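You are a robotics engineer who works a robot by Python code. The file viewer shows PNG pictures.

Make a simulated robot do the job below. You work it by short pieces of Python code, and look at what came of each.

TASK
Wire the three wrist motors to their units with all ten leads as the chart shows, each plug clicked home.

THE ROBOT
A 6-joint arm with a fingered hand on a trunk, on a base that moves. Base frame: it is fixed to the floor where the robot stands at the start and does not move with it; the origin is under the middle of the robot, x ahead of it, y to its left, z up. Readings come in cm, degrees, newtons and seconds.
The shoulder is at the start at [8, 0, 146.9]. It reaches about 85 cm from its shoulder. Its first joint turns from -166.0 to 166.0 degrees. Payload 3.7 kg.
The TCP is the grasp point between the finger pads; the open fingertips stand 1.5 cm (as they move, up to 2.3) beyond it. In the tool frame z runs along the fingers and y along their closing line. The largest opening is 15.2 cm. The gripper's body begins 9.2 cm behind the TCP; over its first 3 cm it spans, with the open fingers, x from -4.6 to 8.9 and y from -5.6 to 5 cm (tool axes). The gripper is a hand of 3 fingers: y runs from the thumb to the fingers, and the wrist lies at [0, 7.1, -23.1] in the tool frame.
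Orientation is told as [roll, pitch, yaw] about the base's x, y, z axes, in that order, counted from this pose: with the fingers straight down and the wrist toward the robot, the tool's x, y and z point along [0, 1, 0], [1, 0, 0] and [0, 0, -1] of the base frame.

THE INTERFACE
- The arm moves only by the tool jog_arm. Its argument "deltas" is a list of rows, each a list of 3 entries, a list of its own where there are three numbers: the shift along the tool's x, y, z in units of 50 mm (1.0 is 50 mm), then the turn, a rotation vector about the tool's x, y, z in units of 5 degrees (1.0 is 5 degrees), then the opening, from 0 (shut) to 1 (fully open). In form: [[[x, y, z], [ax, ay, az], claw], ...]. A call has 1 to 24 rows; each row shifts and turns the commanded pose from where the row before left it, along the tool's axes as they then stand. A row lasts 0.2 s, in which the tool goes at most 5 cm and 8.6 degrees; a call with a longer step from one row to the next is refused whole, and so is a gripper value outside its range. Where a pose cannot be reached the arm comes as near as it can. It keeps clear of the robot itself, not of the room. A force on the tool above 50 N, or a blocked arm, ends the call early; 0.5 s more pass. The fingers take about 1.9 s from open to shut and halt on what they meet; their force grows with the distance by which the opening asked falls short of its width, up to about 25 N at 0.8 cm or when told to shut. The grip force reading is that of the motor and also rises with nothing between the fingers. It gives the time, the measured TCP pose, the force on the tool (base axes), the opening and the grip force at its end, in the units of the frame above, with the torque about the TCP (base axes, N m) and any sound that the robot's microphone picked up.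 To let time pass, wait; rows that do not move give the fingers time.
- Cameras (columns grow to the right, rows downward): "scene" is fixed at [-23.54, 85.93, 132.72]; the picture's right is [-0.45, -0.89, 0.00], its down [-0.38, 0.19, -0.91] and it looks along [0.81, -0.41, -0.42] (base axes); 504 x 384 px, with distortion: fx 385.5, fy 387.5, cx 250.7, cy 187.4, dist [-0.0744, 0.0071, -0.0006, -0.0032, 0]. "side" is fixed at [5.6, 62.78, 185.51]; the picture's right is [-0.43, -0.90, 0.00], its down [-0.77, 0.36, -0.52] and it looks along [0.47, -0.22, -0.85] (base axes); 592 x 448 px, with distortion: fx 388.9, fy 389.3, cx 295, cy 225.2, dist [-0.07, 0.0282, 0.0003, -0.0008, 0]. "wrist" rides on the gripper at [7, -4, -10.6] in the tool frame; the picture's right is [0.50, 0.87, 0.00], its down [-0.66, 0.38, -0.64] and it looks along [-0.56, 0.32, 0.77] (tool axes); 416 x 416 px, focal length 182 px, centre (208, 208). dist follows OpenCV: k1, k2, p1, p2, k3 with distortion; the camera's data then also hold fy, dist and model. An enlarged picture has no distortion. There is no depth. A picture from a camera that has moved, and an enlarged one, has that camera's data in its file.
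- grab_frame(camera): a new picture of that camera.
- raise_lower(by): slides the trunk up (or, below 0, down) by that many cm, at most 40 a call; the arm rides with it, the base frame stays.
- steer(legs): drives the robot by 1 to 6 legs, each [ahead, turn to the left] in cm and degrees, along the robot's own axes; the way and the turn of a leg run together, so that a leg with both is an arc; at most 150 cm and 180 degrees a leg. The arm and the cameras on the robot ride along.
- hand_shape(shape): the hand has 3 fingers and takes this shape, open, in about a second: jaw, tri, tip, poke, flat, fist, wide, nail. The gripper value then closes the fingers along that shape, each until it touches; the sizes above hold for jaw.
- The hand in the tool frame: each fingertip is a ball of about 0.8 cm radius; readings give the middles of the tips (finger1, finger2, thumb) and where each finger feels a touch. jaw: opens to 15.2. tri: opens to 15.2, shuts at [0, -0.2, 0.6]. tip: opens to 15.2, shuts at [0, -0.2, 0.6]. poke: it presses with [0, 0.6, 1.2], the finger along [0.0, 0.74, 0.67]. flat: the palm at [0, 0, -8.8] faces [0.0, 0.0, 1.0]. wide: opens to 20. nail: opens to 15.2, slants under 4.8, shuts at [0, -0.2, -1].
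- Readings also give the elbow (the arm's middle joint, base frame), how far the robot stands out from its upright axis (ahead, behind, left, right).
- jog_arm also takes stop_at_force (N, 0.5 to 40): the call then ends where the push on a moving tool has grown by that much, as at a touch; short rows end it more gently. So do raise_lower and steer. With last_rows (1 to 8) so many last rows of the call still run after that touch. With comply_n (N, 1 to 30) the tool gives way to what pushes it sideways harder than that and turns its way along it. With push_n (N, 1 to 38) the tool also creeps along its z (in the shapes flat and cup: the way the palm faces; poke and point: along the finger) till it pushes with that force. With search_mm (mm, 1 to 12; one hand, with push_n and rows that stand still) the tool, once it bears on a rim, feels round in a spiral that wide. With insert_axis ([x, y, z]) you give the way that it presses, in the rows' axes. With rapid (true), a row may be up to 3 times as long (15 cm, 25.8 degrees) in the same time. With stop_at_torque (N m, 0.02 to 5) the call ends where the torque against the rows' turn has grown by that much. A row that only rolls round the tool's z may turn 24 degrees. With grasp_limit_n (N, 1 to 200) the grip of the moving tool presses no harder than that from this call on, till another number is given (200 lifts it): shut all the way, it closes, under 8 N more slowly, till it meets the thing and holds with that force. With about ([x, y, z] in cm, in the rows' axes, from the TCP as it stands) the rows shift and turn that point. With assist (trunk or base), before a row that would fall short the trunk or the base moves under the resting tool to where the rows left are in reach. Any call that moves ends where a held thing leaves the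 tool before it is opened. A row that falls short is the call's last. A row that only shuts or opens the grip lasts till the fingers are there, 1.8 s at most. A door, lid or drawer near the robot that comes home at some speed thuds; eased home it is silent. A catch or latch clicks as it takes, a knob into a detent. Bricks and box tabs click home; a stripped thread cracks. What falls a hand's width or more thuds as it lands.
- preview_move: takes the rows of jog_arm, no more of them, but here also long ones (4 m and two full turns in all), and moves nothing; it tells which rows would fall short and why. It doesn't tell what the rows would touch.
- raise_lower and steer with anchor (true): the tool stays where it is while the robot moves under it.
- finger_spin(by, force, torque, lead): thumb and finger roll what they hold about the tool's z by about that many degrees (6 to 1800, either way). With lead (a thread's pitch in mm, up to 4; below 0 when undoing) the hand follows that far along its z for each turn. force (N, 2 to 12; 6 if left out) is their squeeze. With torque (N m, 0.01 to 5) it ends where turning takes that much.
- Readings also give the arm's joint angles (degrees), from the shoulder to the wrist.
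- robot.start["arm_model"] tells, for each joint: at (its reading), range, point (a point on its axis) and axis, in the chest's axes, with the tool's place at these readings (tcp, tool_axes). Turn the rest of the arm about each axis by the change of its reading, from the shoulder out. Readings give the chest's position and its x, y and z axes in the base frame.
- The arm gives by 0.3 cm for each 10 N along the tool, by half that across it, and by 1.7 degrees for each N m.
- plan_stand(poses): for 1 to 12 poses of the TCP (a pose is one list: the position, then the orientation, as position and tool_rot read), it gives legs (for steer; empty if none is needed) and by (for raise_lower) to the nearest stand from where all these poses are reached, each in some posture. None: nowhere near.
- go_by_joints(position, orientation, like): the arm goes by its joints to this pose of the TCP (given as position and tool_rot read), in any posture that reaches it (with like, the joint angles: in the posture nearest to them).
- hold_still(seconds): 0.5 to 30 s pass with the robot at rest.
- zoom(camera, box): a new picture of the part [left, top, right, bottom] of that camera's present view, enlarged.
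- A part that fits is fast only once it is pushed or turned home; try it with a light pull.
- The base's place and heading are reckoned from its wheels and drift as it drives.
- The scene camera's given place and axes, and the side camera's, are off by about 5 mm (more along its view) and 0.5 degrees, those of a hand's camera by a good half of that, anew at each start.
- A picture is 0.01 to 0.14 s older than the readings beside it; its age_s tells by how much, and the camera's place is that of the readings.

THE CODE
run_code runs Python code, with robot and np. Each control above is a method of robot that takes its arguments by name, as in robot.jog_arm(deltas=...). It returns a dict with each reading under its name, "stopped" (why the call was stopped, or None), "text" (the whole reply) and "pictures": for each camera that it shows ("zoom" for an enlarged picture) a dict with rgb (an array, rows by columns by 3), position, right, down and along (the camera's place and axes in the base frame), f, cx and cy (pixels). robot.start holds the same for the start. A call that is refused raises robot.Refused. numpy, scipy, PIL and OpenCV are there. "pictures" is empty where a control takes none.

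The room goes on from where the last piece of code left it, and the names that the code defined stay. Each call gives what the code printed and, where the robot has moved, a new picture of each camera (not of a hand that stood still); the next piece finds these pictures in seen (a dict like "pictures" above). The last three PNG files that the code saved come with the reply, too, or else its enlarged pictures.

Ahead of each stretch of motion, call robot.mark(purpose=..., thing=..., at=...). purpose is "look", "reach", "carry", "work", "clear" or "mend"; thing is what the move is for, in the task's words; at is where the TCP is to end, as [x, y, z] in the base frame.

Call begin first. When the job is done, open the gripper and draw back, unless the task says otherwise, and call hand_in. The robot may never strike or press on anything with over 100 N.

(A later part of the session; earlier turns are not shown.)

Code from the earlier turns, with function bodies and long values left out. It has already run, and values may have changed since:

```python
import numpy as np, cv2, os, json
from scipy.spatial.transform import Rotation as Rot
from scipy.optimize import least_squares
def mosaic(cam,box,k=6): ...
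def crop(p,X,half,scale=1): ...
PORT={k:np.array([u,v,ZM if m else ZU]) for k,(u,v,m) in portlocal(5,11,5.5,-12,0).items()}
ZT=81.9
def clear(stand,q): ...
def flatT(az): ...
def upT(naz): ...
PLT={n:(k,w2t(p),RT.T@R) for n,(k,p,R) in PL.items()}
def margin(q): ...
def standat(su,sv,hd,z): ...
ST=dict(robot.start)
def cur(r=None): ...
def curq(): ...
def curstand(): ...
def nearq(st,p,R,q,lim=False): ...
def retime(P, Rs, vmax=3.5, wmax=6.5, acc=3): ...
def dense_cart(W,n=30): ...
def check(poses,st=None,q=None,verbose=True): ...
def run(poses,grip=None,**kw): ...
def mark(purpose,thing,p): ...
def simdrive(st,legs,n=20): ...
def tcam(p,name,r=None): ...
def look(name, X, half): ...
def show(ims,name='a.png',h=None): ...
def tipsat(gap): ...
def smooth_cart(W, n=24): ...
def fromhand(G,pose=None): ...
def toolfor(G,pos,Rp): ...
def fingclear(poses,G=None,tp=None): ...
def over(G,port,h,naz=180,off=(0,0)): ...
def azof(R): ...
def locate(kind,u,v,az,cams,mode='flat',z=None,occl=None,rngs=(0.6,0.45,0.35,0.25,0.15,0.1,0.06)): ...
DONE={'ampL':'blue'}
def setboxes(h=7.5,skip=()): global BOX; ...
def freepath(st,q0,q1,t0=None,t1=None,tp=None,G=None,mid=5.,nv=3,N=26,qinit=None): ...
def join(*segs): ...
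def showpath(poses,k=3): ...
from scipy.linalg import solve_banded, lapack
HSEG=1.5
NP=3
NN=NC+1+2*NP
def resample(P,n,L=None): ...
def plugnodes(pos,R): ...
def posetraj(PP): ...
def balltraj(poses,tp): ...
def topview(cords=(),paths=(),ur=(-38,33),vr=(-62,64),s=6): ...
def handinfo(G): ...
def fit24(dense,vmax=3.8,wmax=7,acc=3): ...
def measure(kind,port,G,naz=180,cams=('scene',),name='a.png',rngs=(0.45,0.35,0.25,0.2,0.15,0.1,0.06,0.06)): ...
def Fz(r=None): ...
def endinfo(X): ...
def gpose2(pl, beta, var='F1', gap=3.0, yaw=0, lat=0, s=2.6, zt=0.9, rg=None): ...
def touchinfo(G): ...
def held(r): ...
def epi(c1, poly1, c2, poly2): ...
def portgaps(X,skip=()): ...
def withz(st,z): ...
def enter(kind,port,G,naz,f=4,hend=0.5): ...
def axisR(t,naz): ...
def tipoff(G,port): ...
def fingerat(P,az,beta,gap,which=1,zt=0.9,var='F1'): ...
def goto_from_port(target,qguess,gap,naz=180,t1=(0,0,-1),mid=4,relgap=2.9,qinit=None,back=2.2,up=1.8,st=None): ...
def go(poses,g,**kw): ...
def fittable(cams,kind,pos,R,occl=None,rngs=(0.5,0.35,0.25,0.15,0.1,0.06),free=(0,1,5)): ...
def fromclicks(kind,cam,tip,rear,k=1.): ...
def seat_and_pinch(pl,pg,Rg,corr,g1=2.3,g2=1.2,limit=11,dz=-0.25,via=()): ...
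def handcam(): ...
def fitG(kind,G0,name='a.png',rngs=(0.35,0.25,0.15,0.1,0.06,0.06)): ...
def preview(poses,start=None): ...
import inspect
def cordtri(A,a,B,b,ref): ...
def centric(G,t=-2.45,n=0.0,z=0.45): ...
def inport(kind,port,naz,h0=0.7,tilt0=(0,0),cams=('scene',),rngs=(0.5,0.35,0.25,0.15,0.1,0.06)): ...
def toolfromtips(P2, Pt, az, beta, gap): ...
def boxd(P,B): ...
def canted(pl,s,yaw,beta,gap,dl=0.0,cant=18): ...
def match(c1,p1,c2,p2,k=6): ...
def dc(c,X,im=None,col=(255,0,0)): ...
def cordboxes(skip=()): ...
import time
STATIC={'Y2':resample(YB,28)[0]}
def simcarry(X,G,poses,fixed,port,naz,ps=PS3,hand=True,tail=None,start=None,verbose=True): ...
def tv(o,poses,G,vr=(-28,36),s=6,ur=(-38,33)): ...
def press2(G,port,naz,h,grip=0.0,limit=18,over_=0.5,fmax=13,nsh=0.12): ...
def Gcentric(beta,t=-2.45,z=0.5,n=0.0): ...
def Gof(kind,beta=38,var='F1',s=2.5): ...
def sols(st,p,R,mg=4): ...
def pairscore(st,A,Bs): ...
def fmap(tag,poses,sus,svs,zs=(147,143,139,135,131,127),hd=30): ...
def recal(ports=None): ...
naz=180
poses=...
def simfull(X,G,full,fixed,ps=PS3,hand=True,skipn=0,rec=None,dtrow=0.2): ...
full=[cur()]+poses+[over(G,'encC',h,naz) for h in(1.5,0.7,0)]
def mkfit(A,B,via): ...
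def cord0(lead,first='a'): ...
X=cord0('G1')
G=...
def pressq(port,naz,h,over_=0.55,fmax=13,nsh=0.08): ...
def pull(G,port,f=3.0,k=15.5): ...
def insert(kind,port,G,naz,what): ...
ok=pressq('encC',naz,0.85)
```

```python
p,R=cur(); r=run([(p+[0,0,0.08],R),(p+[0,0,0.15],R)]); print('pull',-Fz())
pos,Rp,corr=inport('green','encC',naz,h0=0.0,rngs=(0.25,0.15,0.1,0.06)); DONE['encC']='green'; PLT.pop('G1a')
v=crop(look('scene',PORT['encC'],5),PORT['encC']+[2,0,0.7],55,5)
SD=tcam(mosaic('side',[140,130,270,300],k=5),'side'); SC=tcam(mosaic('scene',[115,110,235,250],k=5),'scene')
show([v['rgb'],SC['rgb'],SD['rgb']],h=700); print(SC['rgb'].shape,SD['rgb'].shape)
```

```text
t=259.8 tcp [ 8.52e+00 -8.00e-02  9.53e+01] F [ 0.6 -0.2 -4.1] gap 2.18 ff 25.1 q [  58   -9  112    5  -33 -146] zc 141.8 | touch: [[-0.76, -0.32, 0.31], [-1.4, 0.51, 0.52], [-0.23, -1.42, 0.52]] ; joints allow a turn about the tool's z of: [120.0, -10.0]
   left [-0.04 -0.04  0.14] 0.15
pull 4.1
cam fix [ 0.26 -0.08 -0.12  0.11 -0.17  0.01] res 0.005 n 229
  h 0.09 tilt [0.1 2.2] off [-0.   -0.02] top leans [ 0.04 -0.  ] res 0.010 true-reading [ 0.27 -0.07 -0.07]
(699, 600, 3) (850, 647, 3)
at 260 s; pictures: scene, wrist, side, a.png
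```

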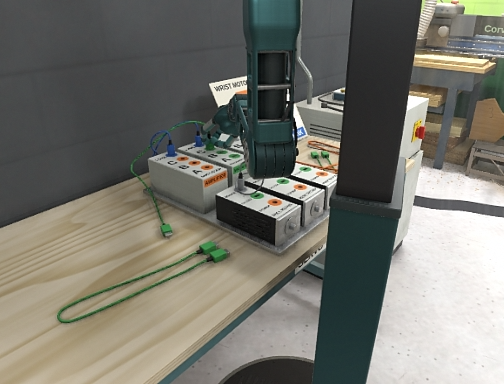

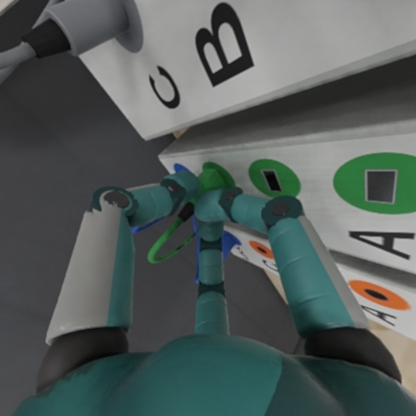

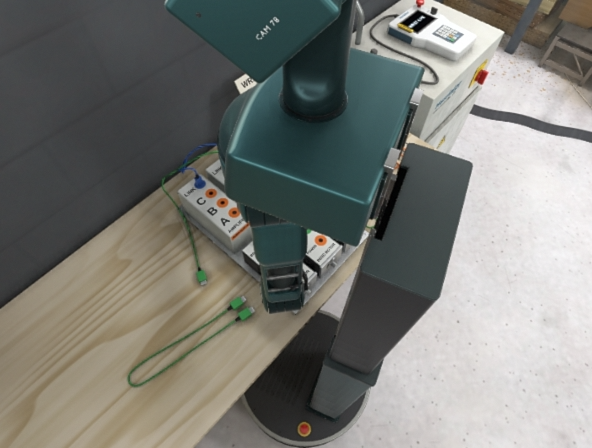

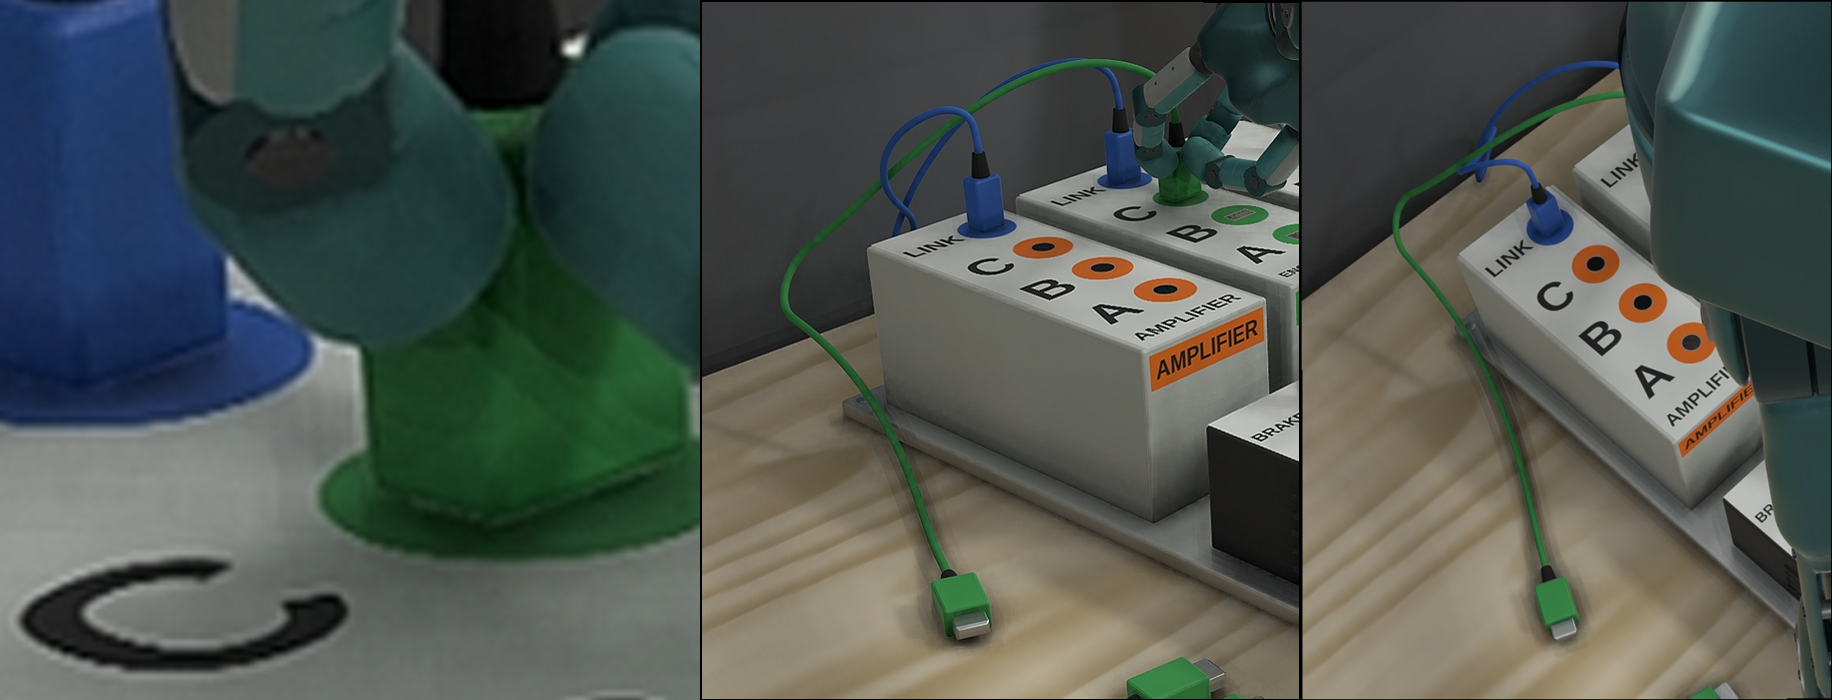

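```python
p,R=cur(); mark('work','press green plug fully home in encoder unit port C',p+[0,0,-0.1])
r=run([(p+[-0.015*i,0,-0.24*i],R) for i in range(1,7)],stop_at_force=13)
pos,Rp,corr=inport('green','encC',naz,h0=0.0,rngs=(0.25,0.15,0.1,0.06))
v2=crop(look('scene',PORT['encC'],5),PORT['encC']+[2,0,0.7],55,5); show([v['rgb'],v2['rgb']],h=500)
```

```text
t=261.7 tcp [ 8.37 -0.12 95.24] F [1.3 1.8 1.1] gap 2.23 ff 25.0 q [  58   -9  111    6  -31 -147] zc 141.63 | touch: [[-0.69, -0.43, 0.42], [-1.34, 0.55, 0.53], [-0.2, -1.51, 0.51]] ; joints allow a turn about the tool's z of: [120.0, 0.0] ; stopped in row 6: the force on the tool changed by as much as was asked; the commanded pose now lies on the row's line, as far along as the tool got
   left [ 0.07  0.04 -1.38] 0.9
cam fix [ 0.42 -0.   -0.13  0.1  -0.18 -0.  ] res 0.005 n 225
  h -0.00 tilt [0.3 0.8] off [-0.01 -0.02] top leans [ 0.01 -0.  ] res 0.007 true-reading [ 0.44  0.01 -0.09]
at 262 s; pictures: scene, wrist, side, a.png
```

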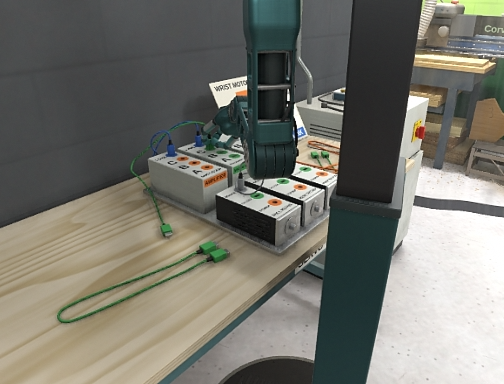

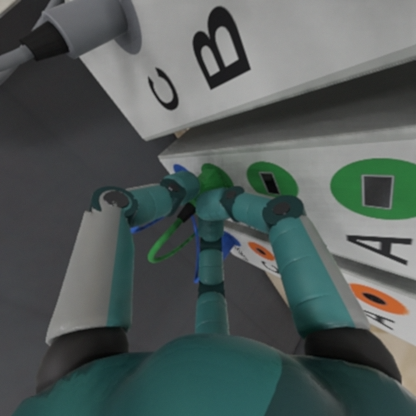

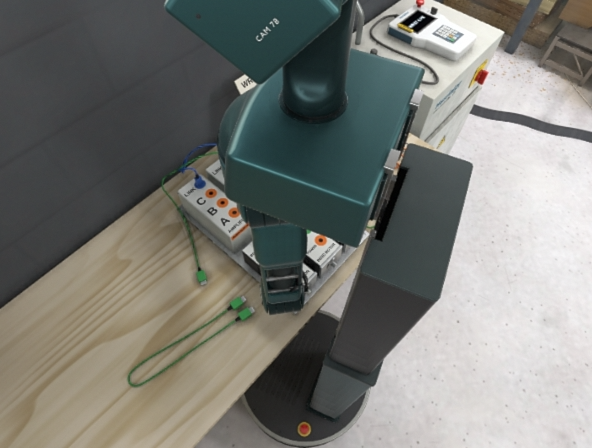

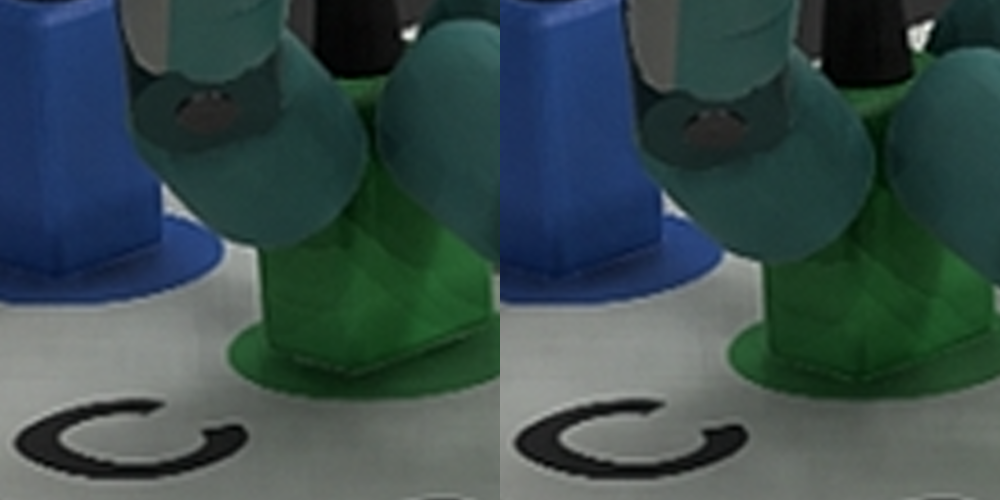

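```python
kc=SC['rgb'].shape[0]/700; kd=SD['rgb'].shape[0]/700; x1=1302
g0=fromclicks('green',SD,(1565-x1,636),(1548-x1,567),k=kd); print(g0[1].round(1),azof(g0[2]))
PLT['G1b'],ims=locate('green',g0[1][0],g0[1][1],azof(g0[2]),[look('scene',g0[1],8),look('side',g0[1],8)]); pl=PLT['G1b']
a=(np.array([(1160,78),(1120,64),(1080,62),(1030,76),(985,102),(940,135),(890,180),(840,220),(800,255),(785,290),(797,320),(830,350),(865,395),(895,450),(920,510),(945,570)])-[701,0])*kc
b=(np.array([(1620,95),(1580,100),(1540,117),(1500,140),(1460,165),(1420,185),(1399,208),(1398,235),(1420,268),(1455,310),(1485,370),(1510,430),(1530,500),(1547,565)])-[x1,0])*kd
o=match(SC,a,SD,b,k=1); print(o.round(1).tolist()); CG1=o
st=curstand()
for yaw in(-20,0,20):
  for beta in(40,50):
    pg,Rg=gpose2(pl,beta,gap=3.3,s=2.4,yaw=yaw); s=''
    for z in(147,141.5,136,130):
        for q in sols(withz(st,z),pg,Rg,mg=2): s+=' %d%s'%(z,q.round().astype(int).tolist())
    print(yaw,beta,s.replace(', ',','))
show(ims)
```

```text
[-4.4 29.5 82.7] 151.53849684263326
green [-4.61 29.45 82.68] az 153.9 pitch 0.0 roll 0.0 res 0.008
[[14.1, 3.3, 101.4], [16.5, 5.4, 100.6], [19.0, 7.9, 98.6], [21.5, 10.3, 96.1], [24.7, 12.6, 92.8], [27.7, 15.1, 89.8], [27.0, 17.4, 88.3], [24.7, 18.0, 86.1], [20.8, 18.2, 85.0], [16.5, 19.5, 84.0], [12.3, 21.1, 83.3], [8.3, 22.9, 82.3], [3.9, 25.2, 82.4], [-0.3, 27.4, 82.9]]
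-20 40 
-20 50  147[15,22,47,-10,-105,-82]
0 40  141[11,29,43,-16,-111,-102]
0 50  147[8,25,41,-18,-99,-94]
20 40  141[4,30,40,-24,-106,-114]
20 50  147[2,26,40,-25,-95,-105] 141[2,20,63,-26,-110,-113]
at 262 s; pictures: a.png
```

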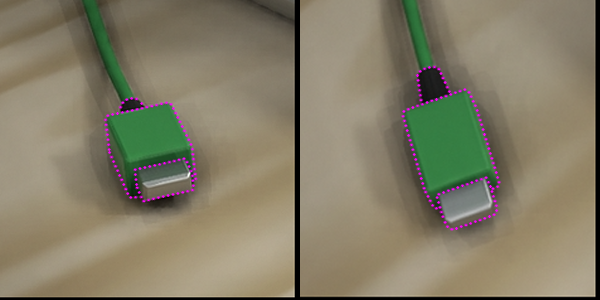

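```python
setboxes(h=8); Gg=Gof('green',42,'F1',s=2.6)
def okz(su,sv,hd,poses,zs=range(147,121,-2),mg=3):
    o=[]
    for z in zs:
        st=standat(su,sv,hd,z); S=[q for q in sols(st,*poses[0],mg=mg) if q[4]<0 and q[5]<100 and all(any(np.abs(x-q).max()<25 for x in sols(st,*B,mg=mg)) for B in poses[1:])]
        if S: o.append(z)
    return o
def rng(o): return '%d-%d'%(min(o)%100,max(o)%100) if o else '  .  '
def pickposes(pl,beta=42,yaw=0,gap=3.3,back=3):
    pg,Rg=gpose2(pl,beta,gap=gap,s=2.4,yaw=yaw); t=pl[2][:,2]; return [(pg,Rg),(pg-back*t+[0,0,0.4],Rg),(pg+[0,0,2],Rg)]
T_={'rollE':[over(Gg,'rollE',h,180) for h in(0,4)],'twistE':[over(Gg,'twistE',h,180) for h in(0,4)],'encB':[over(Gg,'encB',h,180) for h in(0,4)],'G2a':pickposes(PLT['G2a']),'G2b':pickposes(PLT['G2b'],back=0)}
print(list(T_))
for su in(-47,-50,-53,-56,-59):
    print(su,' | '.join('v%d '%sv+' '.join(rng(okz(su,sv,35,P)) for P in T_.values()) for sv in(14,10,6,2)))
for yaw,beta in((0,42),(10,42),(20,42),(10,45)):
    pg,Rg=gpose2(pl,beta,gap=3.3,s=2.4,yaw=yaw)
    for z in(141.5,144): print(yaw,beta,z,[(q.round().astype(int).tolist(),np.round(clear(withz(st,z),q),1)) for h in(0,3) for q in sols(withz(st,z),pg+[0,0,h],Rg,mg=0)])
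```

```text
['rollE', 'twistE', 'encB', 'G2a', 'G2b']
-47 v14   .   27-31 29-47 39-45 35-47 | v10   .   31-33 29-47 35-41 33-45 | v6   .     .   29-47 31-37 29-41 | v2 31-35   .   29-47 27-31 27-37
-50 v14   .   25-35 29-47 39-43 37-45 | v10   .   29-41 29-47 35-39 33-43 | v6   .     .   29-47 31-33 29-39 | v2 29-47   .   29-47 27-29 25-35
-53 v14   .   23-41 27-47 39-39 37-43 | v10 31-33 27-47 27-47 35-35 33-41 | v6 29-47 29-47 27-47 31-31 29-37 | v2 27-47 31-31 27-47   .   25-33
-56 v14 31-47 23-45 25-47   .   37-41 | v10 29-47 23-47 25-47   .   33-39 | v6 27-47 27-47 25-47   .   29-35 | v2 23-47 29-47 25-47   .   25-29
-59 v14 27-47 23-47 23-47   .   37-39 | v10 25-47 23-47 23-47   .   33-35 | v6 23-47 23-47 23-47   .   29-31 | v2 23-47 25-47 23-47   .   23-25
0 42 141.5 [([11, 27, 48, -17, -112, -102], array([1.2, 9.1]))]
0 42 144 [([11, 31, 34, -16, -103, -99], array([1.2, 9.1])), ([11, 26, 50, -17, -114, -102], array([ 2.9, 11.1]))]
10 42 141.5 [([7, 28, 46, -20, -110, -108], array([ 1.5, 11.2]))]
10 42 144 [([7, 32, 31, -20, -100, -104], array([ 1.5, 11.2])), ([7, 27, 48, -21, -111, -108], array([ 3.4, 13.1]))]
20 42 141.5 [([3, 28, 46, -24, -107, -114], array([ 2.1, 13.3]))]
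20 42 144 [([3, 33, 30, -23, -97, -109], array([ 2.1, 13.5])), ([3, 27, 48, -24, -109, -114], array([ 3.8, 14.1]))]
10 45 141.5 [([6, 24, 53, -22, -111, -107], array([ 1.8, 11.9]))]
10 45 144 [([6, 27, 42, -21, -104, -104], array([ 1.8, 11.9])), ([6, 24, 55, -22, -113, -108], array([ 3.7, 13.8]))]
at 262 s; pictures: none, as the robot has not moved
```

```python
t0=time.time(); Xs,fulls,Gs=X.copy(),list(full),G
real=np.vstack([CG1[[0,1,2,4,5,7,9,11,13]]])
def cmpc(x):
    D=resample(x[NP:-NP],150)[0]; return np.linalg.norm(real[:,None]-D[None],axis=2).min(1).mean()+0.3*np.linalg.norm(x[-1]-pl[1])
res=[]
for k1,ky,k2,mu in[(300,0.25,150,0.7),(300,0.25,300,0.7),(300,0.1,300,0.7),(150,0.1,300,0.7),(150,0.1,450,0.7),(500,0.25,150,0.7),(500,0.1,300,0.7),(100,0.1,200,0.7),(300,0.5,300,0.7),(600,0.5,100,0.7),(300,0.25,300,0.5),(300,0.1,200,0.5),(50,0.1,400,0.7),(50,0.1,600,0.7)]:
    x=simfull(Xs,Gs,fulls,None,ps=[dict(k1=k1,ky=ky,k2=k2,mu=mu)],hand=True,skipn=3)[0]; res.append((cmpc(x),k1,ky,k2,mu,x)); print(k1,ky,k2,mu,round(cmpc(x),2),endinfo(x),x[:,0].max().round(1))
res.sort(key=lambda r:r[0]); show([topview([((255,0,0),CG1)]+[(c_,r[5]) for c_,r in zip([(0,0,0),(150,0,150),(0,150,150)],res)],vr=(-20,60),s=7)]); print(time.time()-t0)
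```

```text
300 0.25 150 0.7 9.33 ([2.6, 27.8, 82.6], -74, 0) 18.4
300 0.25 300 0.7 8.21 ([0.0, 27.7, 82.6], -95, 0) 18.9
300 0.1 300 0.7 9.6 ([2.5, 27.8, 82.6], -77, 0) 16.2
150 0.1 300 0.7 9.87 ([2.7, 27.8, 82.6], -76, 1) 14.9
150 0.1 450 0.7 9.38 ([2.1, 27.5, 82.6], -87, 1) 15.9
500 0.25 150 0.7 7.32 ([-2.3, 27.8, 82.6], -117, 0) 22.2
500 0.1 300 0.7 9.15 ([1.5, 27.6, 82.6], -85, 0) 17.7
100 0.1 200 0.7 10.0 ([2.7, 27.8, 82.6], -79, 1) 14.1
300 0.5 300 0.7 7.48 ([-1.0, 27.6, 82.6], -107, 0) 21.5
600 0.5 100 0.7 4.22 ([-4.1, 29.3, 82.6], -162, 0) 26.5
300 0.25 300 0.5 6.83 ([-3.8, 28.3, 82.6], -120, 0) 20.4
300 0.1 200 0.5 9.57 ([2.4, 27.8, 82.6], -77, 0) 16.0
50 0.1 400 0.7 10.1 ([3.0, 27.9, 82.6], -72, 1) 14.4
50 0.1 600 0.7 8.69 ([0.2, 27.5, 82.6], -104, 1) 17.0
92.249755859375
at 262 s; pictures: a.png
```

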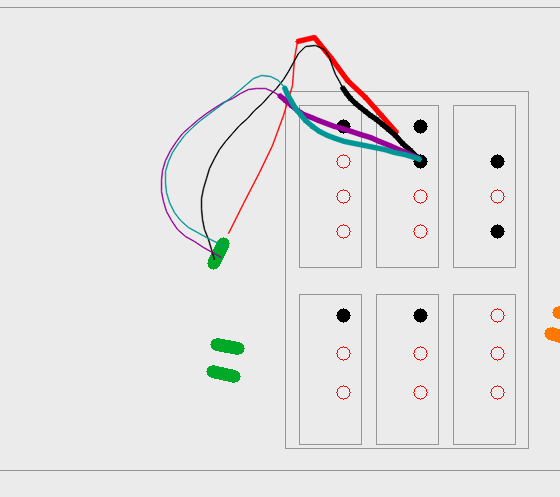

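```python
import datetime; print(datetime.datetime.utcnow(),NN,NP); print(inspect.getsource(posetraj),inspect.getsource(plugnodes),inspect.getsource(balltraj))
def cr(a,b): return a[:,[1,2,0]]*b[:,[2,0,1]]-a[:,[2,0,1]]*b[:,[1,2,0]]
def dt_(a,b): return np.einsum('ij,ij->i',a,b)
def unit(a): return a/np.sqrt(dt_(a,a))[:,None]
def omega(E,N,B):
    v=0.5*(cr(E[:-1],E[1:])+cr(N[:-1],N[1:])+cr(B[:-1],B[1:])); s=np.sqrt(dt_(v,v))+1e-12; c=0.5*(dt_(E[:-1],E[1:])+dt_(N[:-1],N[1:])+dt_(B[:-1],B[1:])-1)
    v*=(np.arctan2(s,c)/s)[:,None]; return np.stack([dt_(v,B[:-1]),dt_(v,N[:-1]),dt_(v,E[:-1])],1)
def rodinit(X):
    F=X.copy(); F[:,2]=0; E=unit(F[1:]-F[:-1]); N=np.tile([0,0,1.],(NN-1,1)); O=omega(E,N,cr(N,E)); O[:NP-1]=0; O[-NP+1:]=0
    return dict(X=X.copy(),N=N,O=O)
def rodflip(S): return dict(X=S['X'][::-1].copy(),N=S['N'][::-1].copy(),O=S['O'][::-1]*[1,-1,1])
def posef(poses,dtrow=0.2):
    P=np.array([p for p,R in poses]); Rm=np.array([R for p,R in poses]); n=len(P)
    def f(t):
        x=min(t/dtrow,n-1-1e-9); i=int(x); a=x-i; R=Rm[i]*(1-a)+Rm[i+1]*a; return P[i]*(1-a)+P[i+1]*a,R[:,2]/np.sqrt(R[:,2]@R[:,2]),R[:,1]
    return f
def simrod(S,posesA,fixedB,boxes,k=800.,kt=0.8,ky=9.,mu=0.7,mplug=3.,flat=True,balls=None,rec=None,dt=0.0006,extra=0.6,damp=5.,rc=0.26):
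    X=S['X'].copy(); N=S['N'].copy(); O0=S['O'].copy(); V=np.zeros_like(X); m=np.ones(NN); m[:NP]=m[-NP:]=mplug; rad=np.full(NN,rc); rad[:NP]=rad[-NP:]=0.77
    kb=np.full(NN-2,k); kb[:NP-1]=kb[-NP+1:]=max(k*1.5,1200); kb[[NP-1,-NP]]*=1.5; Kk=np.stack([kb,kb,np.full(NN-2,k*kt)],1)*981/HSEG**2
    ct=2.2*dt*Kk[:,2].max(); w=1/m; fA=posef(posesA) if posesA is not None else None; sA=np.arange(NP+1)[:,None]*HSEG
    if fA: w[:NP+1]=0
    if fixedB is not None: w[-NP-1:]=0; XB0=X[-NP-1:].copy(); XB=(fixedB[0]-sA*fixedB[1][:,2])[::-1]; nB=fixedB[1][:,1]*np.sign(fixedB[1][:,1]@N[-1]+1e-9); NB=N[-1].copy()
    lo=boxes[:,0::2][None]; hi=boxes[:,1::2][None]; fr=(w>0)[:,None]; gv=np.array([0,0,-981.])*fr; dg=w[:-1]+w[1:]; ex=rad[:,None]+0*np.arange(len(boxes)); T=(len(posesA)*0.2 if fA else 0)+extra; Op=None; z0=dg==0
    if fA: p0,t0_,n0=fA(0); dA=X[:NP+1]-(p0-sA*t0_); sg=np.sign(n0@N[0]+1e-9); NA=N[0].copy()
    for it in range(int(T/dt)):
        t=it*dt; bl=min(1,t/0.3); E=unit(X[1:]-X[:-1])
        if fA: p_,t_,n_=fA(t); N[:NP]=n_*sg*bl+NA*(1-bl)
        if fixedB is not None: N[-NP:]=nB*bl+NB*(1-bl)
        N=unit(N-E*dt_(N,E)[:,None]); B=cr(N,E); O=omega(E,N,B); D=O-O0
        if ky<5: Dn=np.sqrt(dt_(D,D))+1e-12; D*=np.minimum(1,ky*HSEG/Dn)[:,None]; O0=O-D
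        M=Kk*D
        if Op is not None: M[:,:2]+=Kk[:,:2]*(O-Op)[:,:2]*(0.00015/dt)
        Op=O; tau=0.5*((B[:-1]+B[1:])*M[:,:1]+(N[:-1]+N[1:])*M[:,1:2]+(E[:-1]+E[1:])*M[:,2:]); Tq=np.zeros((NN-1,3)); Tq[:-1]+=tau; Tq[1:]-=tau
        f=cr(Tq,E)/HSEG; F=np.zeros_like(X); F[1:]+=f; F[:-1]-=f; ax=dt_(Tq,E)
        if flat and fixedB is None and X[-1,2]<ZT+1.0 and X[-4,2]<ZT+1.2:
            ph=B[-1,2]*np.sign(N[-1,2]); ax[-NP:]+=np.clip(ph*20,-1,1)*mplug*981*1.1*abs(N[-1,2])*-1*-1
        N=N-B*(ax*dt/ct)[:,None]*1.0 if False else N+cr(E,N)*(ax*dt/ct)[:,None]
        V+=dt*(F*w[:,None]+gv); V*=1-damp*dt; Y=X+dt*V
        if fA: Y[:NP+1]=p_-sA*t_+dA*(1-bl)
        if fixedB is not None: Y[-NP-1:]=XB*bl+XB0*(1-bl)
        e=Y[1:]-Y[:-1]; C=np.sqrt(dt_(e,e))-HSEG; C[z0]=0
        if t<0.2: C=np.clip(C,-0.002-t*0.1,0.002+t*0.1)
        lam=lapack.dptsv(dg+2e-3,-w[1:-1]*dt_(E[:-1],E[1:]),C)[2]; g=E*lam[:,None]; Y[:-1]+=g*w[:-1,None]; Y[1:]-=g*w[1:,None]
        if it%10==0:
            d=np.maximum(lo-Y[:,None],Y[:,None]-hi).max(2); kc,jc=np.nonzero((d<ex+0.8)&fr); lc=lo[0,jc]; hc=hi[0,jc]; ec=ex[kc,jc]
            if balls is not None: Bc=balls(t); d=Y[:,None]-Bc[None,:,:3]; kb_,jb=np.nonzero(((d*d).sum(2)<(Bc[None,:,3]+1.3)**2)&fr); Bs=Bc[jb]
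        if len(kc):
            Yc=Y[kc]; n=Yc-np.minimum(np.maximum(Yc,lc),hc); nn=np.sqrt(dt_(n,n)); s=(nn<ec)&(nn>1e-9); k_=kc[s]
            n=n[s]/nn[s,None]; pk=np.minimum(ec[s]-nn[s],0.01); dx=Y[k_]-X[k_]; dx-=n*dt_(dx,n)[:,None]; L=np.sqrt(dt_(dx,dx))+1e-12
            np.add.at(Y,k_,n*pk[:,None]-dx*np.minimum(mu*pk/L,1)[:,None])
        if balls is not None and len(kb_):
            d=Y[kb_]-Bs[:,:3]; L=np.sqrt(dt_(d,d)); pen=np.clip(Bs[:,3]+0.3-L,0,0.02); np.add.at(Y,kb_,d*(0.4*pen/L)[:,None])
        V=(Y-X)/dt; X=Y
        if rec is not None and it%int(0.2/dt)==0: rec.append(X.copy())
    return dict(X=X,N=N,O=O0)
def hballs(full,skipn=3,hand=True,tp=None,skip=()):
    L=[np.c_[x,np.full(len(x),0.4)] for k_,x in STATIC.items() if k_ not in skip]; S=np.vstack(L) if L else np.zeros((0,4))
    if not hand: return lambda t:S
    bt=balltraj(full,ST['fingertips'] if tp is None else tp); return lambda t:np.vstack([bt(t)+[0,0,100 if t<skipn*0.2 else 0,0],S])
S0=rodinit(Xs); PA=[fromhand(Gs,x) for x in fulls]; DONE.pop('encC'); bx=cordboxes(); DONE['encC']='green'; t0=time.time()
S1=simrod(S0,PA,None,bx,k=800,balls=hballs(fulls)); x=S1['X']; print(time.time()-t0,cmpc(x),endinfo(x),S1['N'][-1].round(2))
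show([topview([((255,0,0),CG1),((0,0,0),x)],vr=(-20,60),s=7)])
```

```text
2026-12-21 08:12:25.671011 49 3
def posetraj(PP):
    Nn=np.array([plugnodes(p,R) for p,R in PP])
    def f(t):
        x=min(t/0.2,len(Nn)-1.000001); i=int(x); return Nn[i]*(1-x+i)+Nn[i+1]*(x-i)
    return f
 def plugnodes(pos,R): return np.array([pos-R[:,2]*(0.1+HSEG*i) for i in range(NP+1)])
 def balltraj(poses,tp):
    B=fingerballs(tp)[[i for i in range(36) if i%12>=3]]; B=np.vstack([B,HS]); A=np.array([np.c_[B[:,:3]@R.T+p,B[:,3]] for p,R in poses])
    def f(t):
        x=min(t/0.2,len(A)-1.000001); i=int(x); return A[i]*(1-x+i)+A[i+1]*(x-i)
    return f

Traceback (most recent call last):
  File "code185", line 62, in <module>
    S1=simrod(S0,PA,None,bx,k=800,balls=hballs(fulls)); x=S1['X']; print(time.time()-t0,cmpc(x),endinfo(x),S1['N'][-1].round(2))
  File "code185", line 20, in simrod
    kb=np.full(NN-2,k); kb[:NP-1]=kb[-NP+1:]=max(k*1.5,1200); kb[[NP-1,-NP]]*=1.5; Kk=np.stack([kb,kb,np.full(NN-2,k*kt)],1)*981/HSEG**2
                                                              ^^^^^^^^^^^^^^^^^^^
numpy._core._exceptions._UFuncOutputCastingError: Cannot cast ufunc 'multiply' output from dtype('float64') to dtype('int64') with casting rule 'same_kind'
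at 262 s; pictures: none, as the robot has not moved
```

```python
src=inspect.getsource(simrod).replace("kb=np.full(NN-2,k);","kb=np.full(NN-2,float(k));").replace("*abs(N[-1,2])*-1*-1","*abs(N[-1,2])*-1").replace("N=N-B*(ax*dt/ct)[:,None]*1.0 if False else N+cr(E,N)*(ax*dt/ct)[:,None]","N=N-B*(ax*dt/ct)[:,None]").replace("sA=np.arange(NP+1)[:,None]*HSEG","sA=0.1+np.arange(NP+1)[:,None]*HSEG")
SRC_simrod=src; exec(src)
res=[]; t0=time.time()
for k,kt,ky,mu,mp in[(400,0.8,9,0.7,3),(800,0.8,9,0.7,3),(1300,0.8,9,0.7,3),(800,0.3,9,0.7,3),(800,0.8,0.15,0.7,3),(800,0.8,9,0.7,1.5),(400,0.8,9,0.7,1.5),(800,1.6,9,0.7,3),(250,0.8,9,0.7,3)]:
    S1=simrod(S0,PA,None,bx,k=k,kt=kt,ky=ky,mu=mu,mplug=mp,balls=hballs(fulls)); x=S1['X']; res.append((cmpc(x),k,kt,ky,mu,mp,S1)); print(k,kt,ky,mu,mp,round(cmpc(x),2),endinfo(x),x[:,0].max().round(1),S1['N'][-1].round(2))
res.sort(key=lambda r:r[0]); show([topview([((255,0,0),CG1)]+[(c_,r[-1]['X']) for c_,r in zip([(0,0,0),(150,0,150),(0,150,150)],res)],vr=(-20,60),s=7)]); print(time.time()-t0)
```

```text
400 0.8 9 0.7 3 8.28 ([1.9, 27.6, 82.7], -90, 2) 18.3 [-0.03  0.01  1.  ]
800 0.8 9 0.7 3 4.13 ([-2.8, 30.6, 83.0], 175, 6) 25.4 [0.14 0.78 0.62]
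1300 0.8 9 0.7 3 2.77 ([-4.9, 30.5, 83.1], 157, 8) 26.5 [0.4  0.8  0.45]
800 0.3 9 0.7 3 5.11 ([-2.0, 30.4, 82.8], 180, 3) 23.7 [0.03 0.01 1.  ]
800 0.8 0.15 0.7 3 7.47 ([-0.8, 27.8, 82.8], -125, 2) 22.9 [-0.02  0.05  1.  ]
800 0.8 9 0.7 1.5 6.06 ([-9.3, 34.5, 83.1], 174, 8) 21.8 [0.16 0.82 0.55]
400 0.8 9 0.7 1.5 6.71 ([-6.1, 30.7, 83.1], -138, 8) 18.4 [-0.58  0.72  0.38]
800 1.6 9 0.7 3 3.83 ([-3.4, 30.3, 83.0], 179, 7) 25.7 [0.06 0.91 0.41]
250 0.8 9 0.7 3 9.11 ([3.1, 27.9, 82.7], -67, 1) 15.7 [-0.02 -0.01  1.  ]
52.658151388168335
at 262 s; pictures: a.png
```

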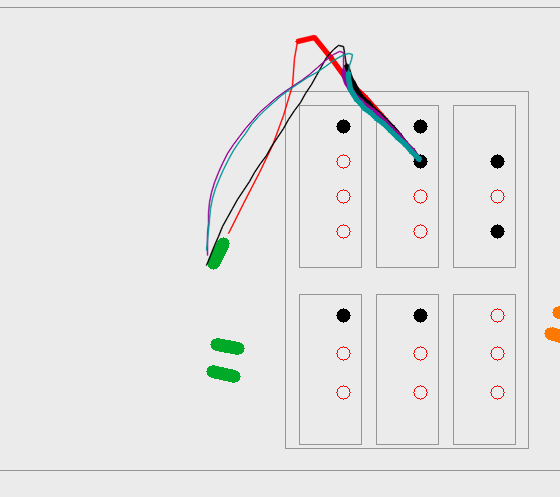

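```python
res=[]; t0=time.time()
for k,kt,ky,mu,mp in[(1300,0.35,9,0.7,3),(1300,0.6,9,0.7,4),(1800,0.35,9,0.7,4),(1800,0.6,9,0.7,5),(1100,0.35,9,0.7,3),(1800,0.6,0.3,0.7,4),(1300,0.2,9,0.7,3),(2400,0.4,9,0.7,6)]:
    S1=simrod(S0,PA,None,bx,k=k,kt=kt,ky=ky,mu=mu,mplug=mp,balls=hballs(fulls),dt=0.0005); x=S1['X']; res.append((cmpc(x),k,kt,ky,mu,mp,S1)); print(k,kt,ky,mu,mp,round(cmpc(x),2),endinfo(x),x[:,0].max().round(1),S1['N'][-1].round(2))
res.sort(key=lambda r:r[0]); print(res[0][-1]['X'][::3].round().astype(int).tolist())
show([topview([((255,0,0),CG1)]+[(c_,r[-1]['X']) for c_,r in zip([(0,0,0),(150,0,150),(0,150,150)],res)],vr=(-20,60),s=7),dc(SC,res[0][-1]['X']),dc(SD,res[0][-1]['X'])],h=600); print(time.time()-t0)
```

```text
1300 0.35 9 0.7 3 3.04 ([-4.6, 30.2, 82.9], 165, 4) 26.1 [0.08 0.01 1.  ]
1300 0.6 9 0.7 4 4.23 ([-1.9, 31.1, 82.9], 160, 4) 27.1 [0.08 0.02 1.  ]
1800 0.35 9 0.7 4 2.69 ([-3.5, 30.5, 82.8], 155, 3) 27.4 [0.05 0.01 1.  ]
1800 0.6 9 0.7 5 3.93 ([-1.6, 31.6, 82.8], 151, 3) 27.9 [0.1  0.1  0.99]
1100 0.35 9 0.7 3 3.53 ([-3.8, 30.2, 82.8], 173, 4) 26.0 [0.06 0.01 1.  ]
1800 0.6 0.3 0.7 4 2.48 ([-3.6, 30.5, 83.1], 152, 8) 27.4 [0.49 0.83 0.27]
1300 0.2 9 0.7 3 3.34 ([-4.3, 30.4, 82.8], 166, 3) 25.7 [ 0.05 -0.01  1.  ]
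2400 0.4 9 0.7 6 2.79 ([-2.4, 31.3, 82.7], 151, 0) 28.0 [0.02 0.04 1.  ]
[[10, 0, 93], [10, 0, 98], [12, 2, 101], [16, 5, 101], [18, 7, 98], [21, 9, 95], [23, 10, 91], [26, 11, 88], [27, 12, 84], [23, 14, 84], [19, 17, 83], [16, 19, 83], [12, 21, 83], [8, 24, 83], [4, 26, 82], [0, 28, 82], [-4, 31, 83]]
56.847095251083374
at 262 s; pictures: a.png
```

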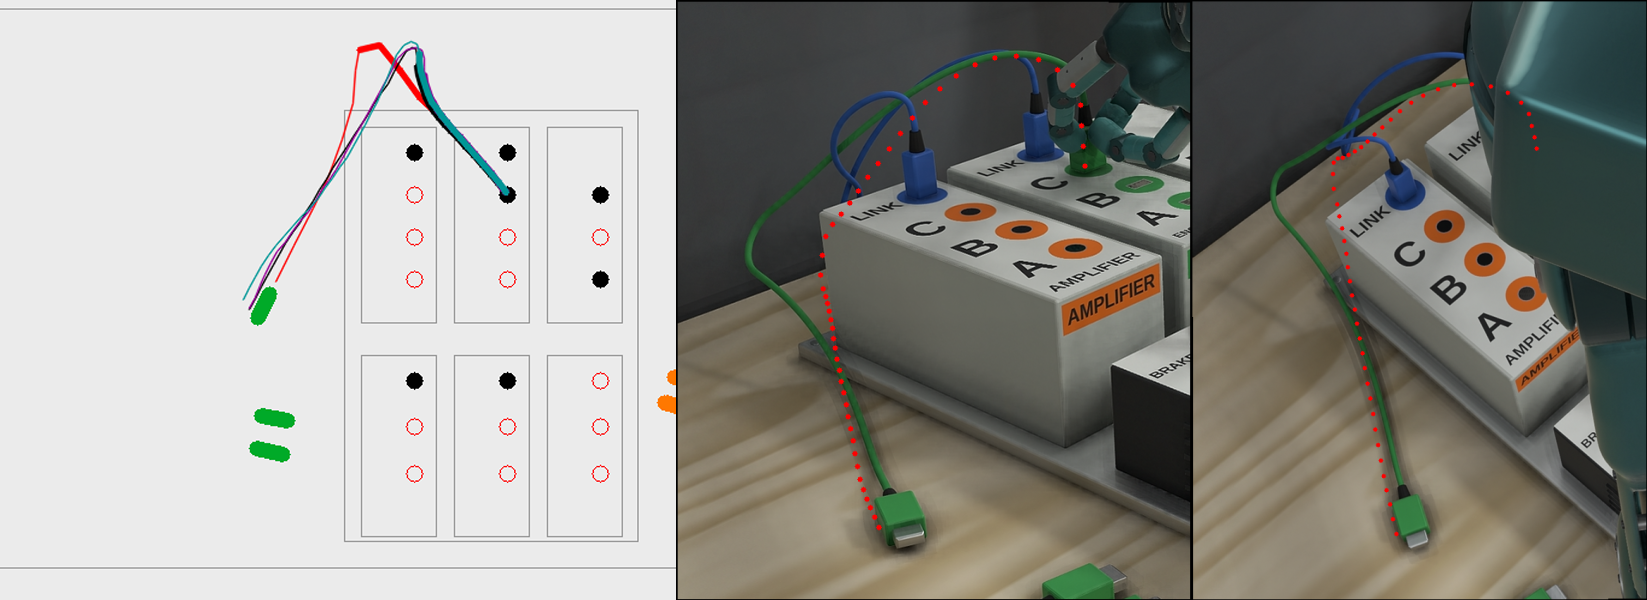

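```python
RP=[dict(k=1600,kt=0.4,mplug=3.5,dt=0.0005),dict(k=1200,kt=0.6,mplug=3.5,dt=0.0005,mu=0.6)]
f_=lambda L,x0,k:(np.array(L,float)-[x0,0])*k
b1=match(SC,f_([(1115,80),(1095,63),(1060,62),(1010,80),(960,120),(920,175),(895,230)],701,kc),SD,f_([(1617,65),(1580,66),(1540,80),(1505,110),(1485,145),(1478,175)],1302,kd),k=1)
b2=match(SC,f_([(980,152),(975,125),(955,110),(925,112),(895,135),(883,170),(897,205),(913,228)],701,kc),SD,f_([(1538,185),(1530,168),(1505,160),(1480,165),(1462,170),(1472,176),(1490,150)],1302,kd),k=1)
print(b1.round(1).tolist(),b2.round(1).tolist())
```

```text
[[17.1, 1.1, 100.4], [19.6, 2.7, 99.8], [22.0, 4.7, 98.2], [24.4, 6.7, 95.2], [25.9, 8.5, 91.6], [24.8, 10.7, 90.3]] [[15.0, 11.0, 97.7], [15.5, 11.0, 99.3], [16.5, 12.0, 100.1], [17.6, 13.1, 99.7], [20.4, 13.5, 97.2], [23.0, 11.6, 92.8], [26.7, 8.2, 89.5]]
at 262 s; pictures: none, as the robot has not moved
```

```python
STATIC['B']=resample(np.vstack([[15,0,97.6],[15.4,0.3,99.3],b1[:5],[26.5,8,88],b2[::-1][1:]]),46)[0]
SG1=simrod(S0,PA,None,bx,balls=hballs(fulls,skip=()),**RP[0]); print(endinfo(SG1['X']),cmpc(SG1['X']))
# pull the model's twin onto the real one
def settle(S,plA,portB,nazB=180,P=RP[0],skip=()):
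    X=S['X']; t=(X[0]-X[3])/np.linalg.norm(X[0]-X[3]); n=S['N'][0]*np.sign(S['N'][0][2]); n=n-t*(n@t); R0=np.stack([np.cross(n,t),n,t],1); R0[:,:2]/=np.linalg.norm(R0[:,:2],axis=0)
    PA=retime(*dense_cart([(X[0]+0.1*t,R0),plA]),vmax=2,wmax=15,acc=1)
    return simrod(S,[(X[0]+0.1*t,R0)]+PA,(PORT[portB],upT(nazB)),cordboxes([portB]),balls=hballs(None,hand=False,skip=skip),extra=0.4,**P)
SG1b=settle(rodflip(SG1),pl[1:],'encC'); print(cmpc(SG1b['X'][::-1]))
st=curstand(); pg,Rg=gpose2(pl,45,gap=3.3,s=2.4,yaw=8); Gp=(Rg.T@(pl[1]-pg),Rg.T@pl[2])
def findlegs(st,su,sv,hd):
    def e(x): s=simdrive(st,[[x[0],x[1]],[x[2],x[3]]])[-1]; h=np.radians(s[2]); return [s[0]+8*np.cos(h)-su,s[1]+8*np.sin(h)-sv,(s[2]-hd)*0.05,(x[0]-x[2])*0.01,x[1]*0.002,x[3]*0.002]
    x=least_squares(e,[-12,10,-12,10]).x; return np.round([[x[0],x[1]],[x[2],x[3]]],1).tolist()
for hd in(30,40,50,60): print(hd,findlegs(st,-53,6.5,hd))
```

```text
([-4.0, 30.5, 83.1], 152, 8) 2.679370997770306
2.4884700877217414
30 [[-14.3, 28.3], [-14.6, -16.7]]
40 [[-14.2, 28.7], [-14.8, -7.1]]
50 [[-14.2, 29.1], [-14.8, 2.5]]
60 [[-14.2, 29.5], [-14.7, 12.1]]
at 262 s; pictures: none, as the robot has not moved
```

```python
for legs in([[-26,0]],[[-28,0]],[[-27,10]],[[-28,15]],[[-28,25]],[[-14,25],[-14,-5]]):
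    e=simdrive(st,legs)[-1]; h=np.radians(e[2]); su,sv=e[0]+8*np.cos(h),e[1]+8*np.sin(h)
    print(legs,round(su,1),round(sv,1),'rollE',rng(okz(su,sv,e[2],[over(Gp,'rollE',x,180) for x in(0,4)])),' '.join(k+' '+rng(okz(su,sv,e[2],T_[k])) for k in('twistE','encB','G2b')),'G2a',[(y,b,rng(okz(su,sv,e[2],pickposes(PLT['G2a'],b,y,back=2.5)))) for y,b in((0,42),(0,46),(-8,42),(8,42),(-8,46),(15,46))])
```

```text
[[-26, 0]] -53.7 13.5 rollE   .   twistE 23-43 encB 27-47 G2b 37-43 G2a [(0, 42, '39-39'), (0, 46, '39-41'), (-8, 42, '33-37'), (8, 42, '  .  '), (-8, 46, '35-39'), (15, 46, '  .  ')]
[[-28, 0]] -55.6 12.8 rollE 29-47 twistE 23-47 encB 25-47 G2b 37-41 G2a [(0, 42, '37-37'), (0, 46, '39-39'), (-8, 42, '33-33'), (8, 42, '  .  '), (-8, 46, '33-37'), (15, 46, '  .  ')]
[[-27, 10]] -54.3 12.2 rollE 29-31 twistE 23-45 encB 25-47 G2b 35-41 G2a [(0, 42, '37-37'), (0, 46, '37-39'), (-8, 42, '33-35'), (8, 42, '  .  '), (-8, 46, '33-37'), (15, 46, '  .  ')]
[[-28, 15]] -55.0 11.4 rollE 29-47 twistE 23-47 encB 25-47 G2b 35-41 G2a [(0, 42, '35-35'), (0, 46, '37-39'), (-8, 42, '31-33'), (8, 42, '  .  '), (-8, 46, '31-35'), (15, 46, '  .  ')]
[[-28, 25]] -54.6 10.4 rollE 29-47 twistE 25-47 encB 25-47 G2b 33-39 G2a [(0, 42, '35-35'), (0, 46, '37-37'), (-8, 42, '31-33'), (8, 42, '  .  '), (-8, 46, '31-35'), (15, 46, '  .  ')]
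[[-14, 25], [-14, -5]] -52.8 7.8 rollE 29-47 twistE 29-47 encB 27-47 G2b 31-39 G2a [(0, 42, '33-35'), (0, 46, '33-37'), (-8, 42, '29-31'), (8, 42, '37-37'), (-8, 46, '29-35'), (15, 46, '  .  ')]
at 262 s; pictures: none, as the robot has not moved
```

```python
def rodcarry(S,G,full,fixed,port,P=RP,hand=True,nazB=180,flat=True,skip=(),rec=None,skipn=3,tp=None):
    fB=None if fixed is None else (PORT[fixed],upT(nazB)); PA=[fromhand(G,x) for x in full]
    o=[simrod(S,PA,fB,cordboxes([fixed]),balls=hballs(full,hand=hand,skip=skip,skipn=skipn,tp=tp),flat=flat,rec=rec if i==0 else None,**p) for i,p in enumerate(P)]
    print('   gaps',[portgaps(x['X'],[port]) for x in o],[endinfo(x['X'])+(round(float(x['N'][-1,2]),1),) for x in o] if fixed is None else ''); return o
def tvr(o,full,G,**k): return tv([x['X'] for x in o],full,G,**k)
sA=withz(st,143.5); sB=simdrive(sA,[[-28.5,0]])[-1]; dv=np.array([sB[0]-sA[0],sB[1]-sA[1],0]); sC=withz(sB,137)
tpc=[[-0.17,-0.06,-0.48],[-1.65,1.02,0.45],[-0.03,-1.84,0.44]]
ims=[]; cand={}
for key,P1,tilt,via in[('a',(-2,31,108),60,[(-22,15,99)]),('b',(-4,29,112),70,[(-24,10,102),(-19,8,97)]),('c',(-2,33,106),60,[(-24,22,97),(-19,16,94)])]:
    tt=np.array([np.cos(np.radians(tilt))*np.cos(np.radians(165)),np.cos(np.radians(tilt))*np.sin(np.radians(165)),-np.sin(np.radians(tilt))]); A1=toolfor(Gp,np.array(P1,float),axisR(tt,165))
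    p1=retime(*smooth_cart([(pg,Rg),(pg+[0,0,3],Rot.from_matrix(Rg).as_matrix()),A1]),vmax=3.8); print(key,[q.round().tolist() for q in sols(sA,*A1,mg=0)])
    ride=[(A1[0]+dv*s,A1[1]) for s in np.linspace(0,1,16)[1:]]+[(A1[0]+dv+[0,0,-6.5*s],A1[1]) for s in np.linspace(0,1,6)[1:]]
    end=over(Gp,'rollE',2.6,180); p2=retime(*smooth_cart([ride[-1]]+[toolfor(Gp,np.array(v,float),upT(180)) for v in via]+[end]),vmax=3.5)
    full=[(pg,Rg)]+p1+ride+p2+[over(Gp,'rollE',h,180) for h in(1.5,0.7,0)]; rec=[]
    o=rodcarry(SG1b,Gp,full,'encC','rollE',P=RP[:1],rec=rec,tp=tpc); ims.append(topview([((90,90,255),x) for x in STATIC.values()]+[((0,160,0),x) for x in rec[::6]]+[((0,0,0),o[0]['X'])],[[fromhand(Gp,x)[0] for x in full]],vr=(-20,45),s=7)); print(o[0]['X'][::3].round().astype(int).tolist())
show(ims)
```

```text
a []
   gaps [{}] 
[[-18, 11, 90], [-18, 11, 94], [-15, 11, 98], [-11, 12, 100], [-7, 13, 99], [-4, 15, 97], [-1, 16, 94], [2, 18, 91], [5, 20, 89], [7, 20, 92], [7, 17, 95], [7, 14, 98], [8, 10, 101], [9, 6, 102], [10, 2, 101], [10, 0, 97], [10, 0, 93]]
b []
   gaps [{}] 
[[-18, 11, 90], [-18, 11, 94], [-15, 11, 98], [-11, 12, 100], [-7, 13, 99], [-4, 15, 97], [-1, 16, 94], [2, 18, 91], [5, 21, 89], [7, 20, 92], [7, 17, 95], [7, 14, 98], [8, 10, 101], [9, 6, 102], [10, 2, 101], [10, 0, 97], [10, 0, 93]]
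c []
   gaps [{}] 
[[-18, 11, 90], [-18, 11, 94], [-15, 11, 98], [-11, 12, 100], [-7, 13, 99], [-4, 15, 97], [-1, 16, 94], [2, 18, 91], [5, 20, 89], [7, 20, 92], [7, 17, 95], [7, 14, 98], [8, 10, 101], [9, 6, 102], [10, 2, 101], [10, 0, 97], [10, 0, 93]]
at 262 s; pictures: a.png
```

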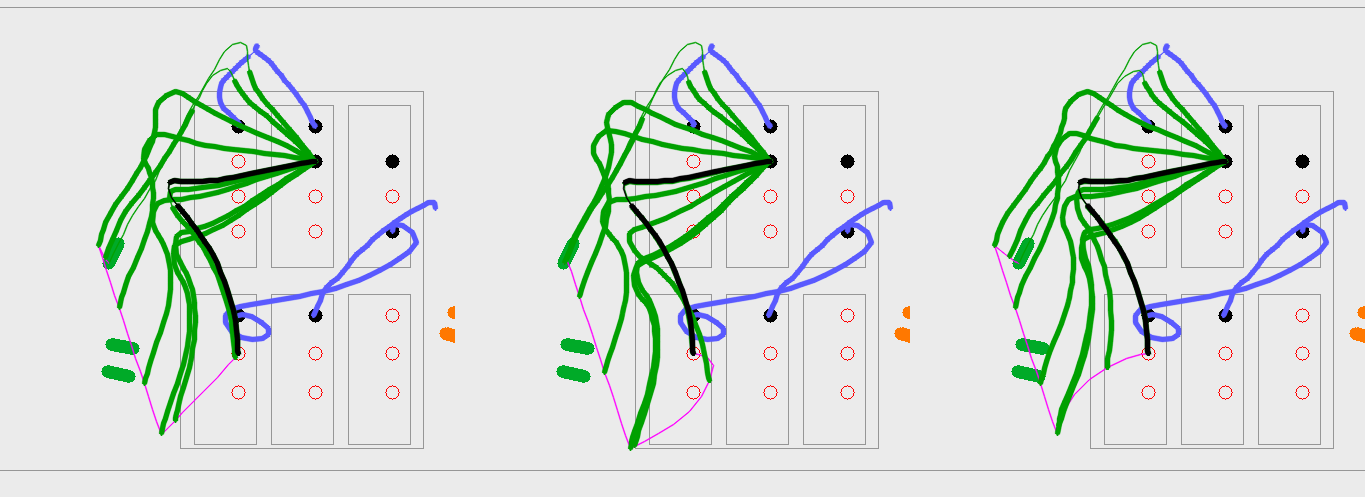

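```python
def tiltR(az,tilt):
    tt=np.array([np.cos(np.radians(tilt))*np.cos(np.radians(az)),np.cos(np.radians(tilt))*np.sin(np.radians(az)),-np.sin(np.radians(tilt))]); x=flatT(az)[:,0]; return np.stack([x,np.cross(tt,x),tt],1)
sA=withz(st,144); drv=[sA]+simdrive(sA,[[-28.5,0]],6)
for P1 in((-6,30,88),(-6,30,92),(-9,30,92),(-6,30,96)):
    for tilt in(40,55,70):
        A1=toolfor(Gp,np.array(P1,float),tiltR(160,tilt)); q=np.array([6,27,42,-21,-104,-104.]); Q=[]
        for e in drv:
            q=nearq(e,*A1,q)
            if q is None: break
            Q.append(q)
        if q is not None: print(P1,tilt,np.min([margin(x) for x in Q],0).round(),Q[0].round(),Q[-1].round())
p,R=cur(); b=(p+[0,0,2.4]+np.array([-2.2,0,1.5]),R); setboxes(h=9)
pre=toolfor(Gp,pl[1]+[0,0,2.6],tiltR(azof(pl[2]),3)); q1=nearq(sA,*b,curq()); q2=nearq(sA,*pre,np.array([6,27,42,-21,-104,-104.])); print(q1.round(),q2.round())
seg=freepath(sA,q1,q2,t0=[-1,0.2,0.6],t1=[0,0,-1],tp=tipsat(3.4),mid=4); a=(p+[0,0,2.4],R); poses=fit24(join(dense_cart([a,b]),seg)); c=check(poses,st=sA); showpath(poses,2); print(fingclear(poses[3:-3],tp=tipsat(3.4)))
def cordclear(poses,Xs_,tp):
    A=balltraj(poses,tp); out=[]
    for i in range(len(poses)):
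        Bc=A(i*0.2); out.append(min(float((np.linalg.norm(x[:,None]-Bc[None,:,:3],axis=2)-Bc[None,:,3]).min()) for x in Xs_))
    return np.round(out,1).tolist()
print(cordclear(poses,[resample(np.vstack([[10,0,97.6],[11,1,100],CG1]),60)[0],STATIC['B']],tipsat(3.4)))
```

```text
(-6, 30, 88) 70 [124.  56.  17. 103.  -5. 107.] [ -40.  -10.  105.  -60. -120.  -60.] [-18.  47.  19. -60. -86. -44.]
(-6, 30, 92) 55 [137.  61.  29. 108.  -8.  85.] [ -27.   -5.  116.  -56. -123.  -85.] [-13.  48.  31. -49. -92. -68.]
(-6, 30, 92) 70 [124.  57.  33.  99.  -9.  99.] [ -40.   -9.  114.  -65. -124.  -69.] [-18.  38.  45. -60. -95. -60.]
(-9, 30, 92) 55 [132.  57.  27. 108. -12.  86.] [ -32.   -9.  120.  -56. -127.  -82.] [ -15.   39.   50.  -50. -100.  -74.]
(-9, 30, 92) 70 [118.  54.  31.  99. -15. 100.] [ -46.  -12.  116.  -64. -130.  -65.] [ -20.   32.   57.  -60. -100.  -64.]
(-6, 30, 96) 55 [137.  63.  24. 103. -12.  77.] [ -27.   -3.  123.  -61. -127.  -94.] [ -13.   45.   47.  -50. -100.  -78.]
(-6, 30, 96) 70 [124.  58.  26.  93. -12.  90.] [ -40.   -8.  121.  -71. -127.  -79.] [ -18.   37.   57.  -61. -100.  -69.]
[  62.  -12.  116.   12.  -34. -153.] [   6.   22.   60.  -22. -113. -105.]
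  rows 20 margins [102.  54.  15. 142.   1.  19.] hand 1.7 arm 8.0 maxdq 14 end [   6.   22.   60.  -22. -113. -105.]
   [[7, 0, 98], [3, 1, 101], [2, 7, 102], [3, 13, 101], [2, 18, 100], [1, 23, 98], [0, 27, 95], [-2, 28, 92], [-3, 29, 89], [-3, 29, 87]]
3.91
[2.6, 4.4, 6.7, 7.0, 7.3, 8.1, 8.4, 9.5, 9.0, 9.3, 10.3, 11.2, 10.8, 9.0, 7.3, 5.9, 4.8, 4.0, 3.6, 3.5]
at 262 s; pictures: none, as the robot has not moved
```

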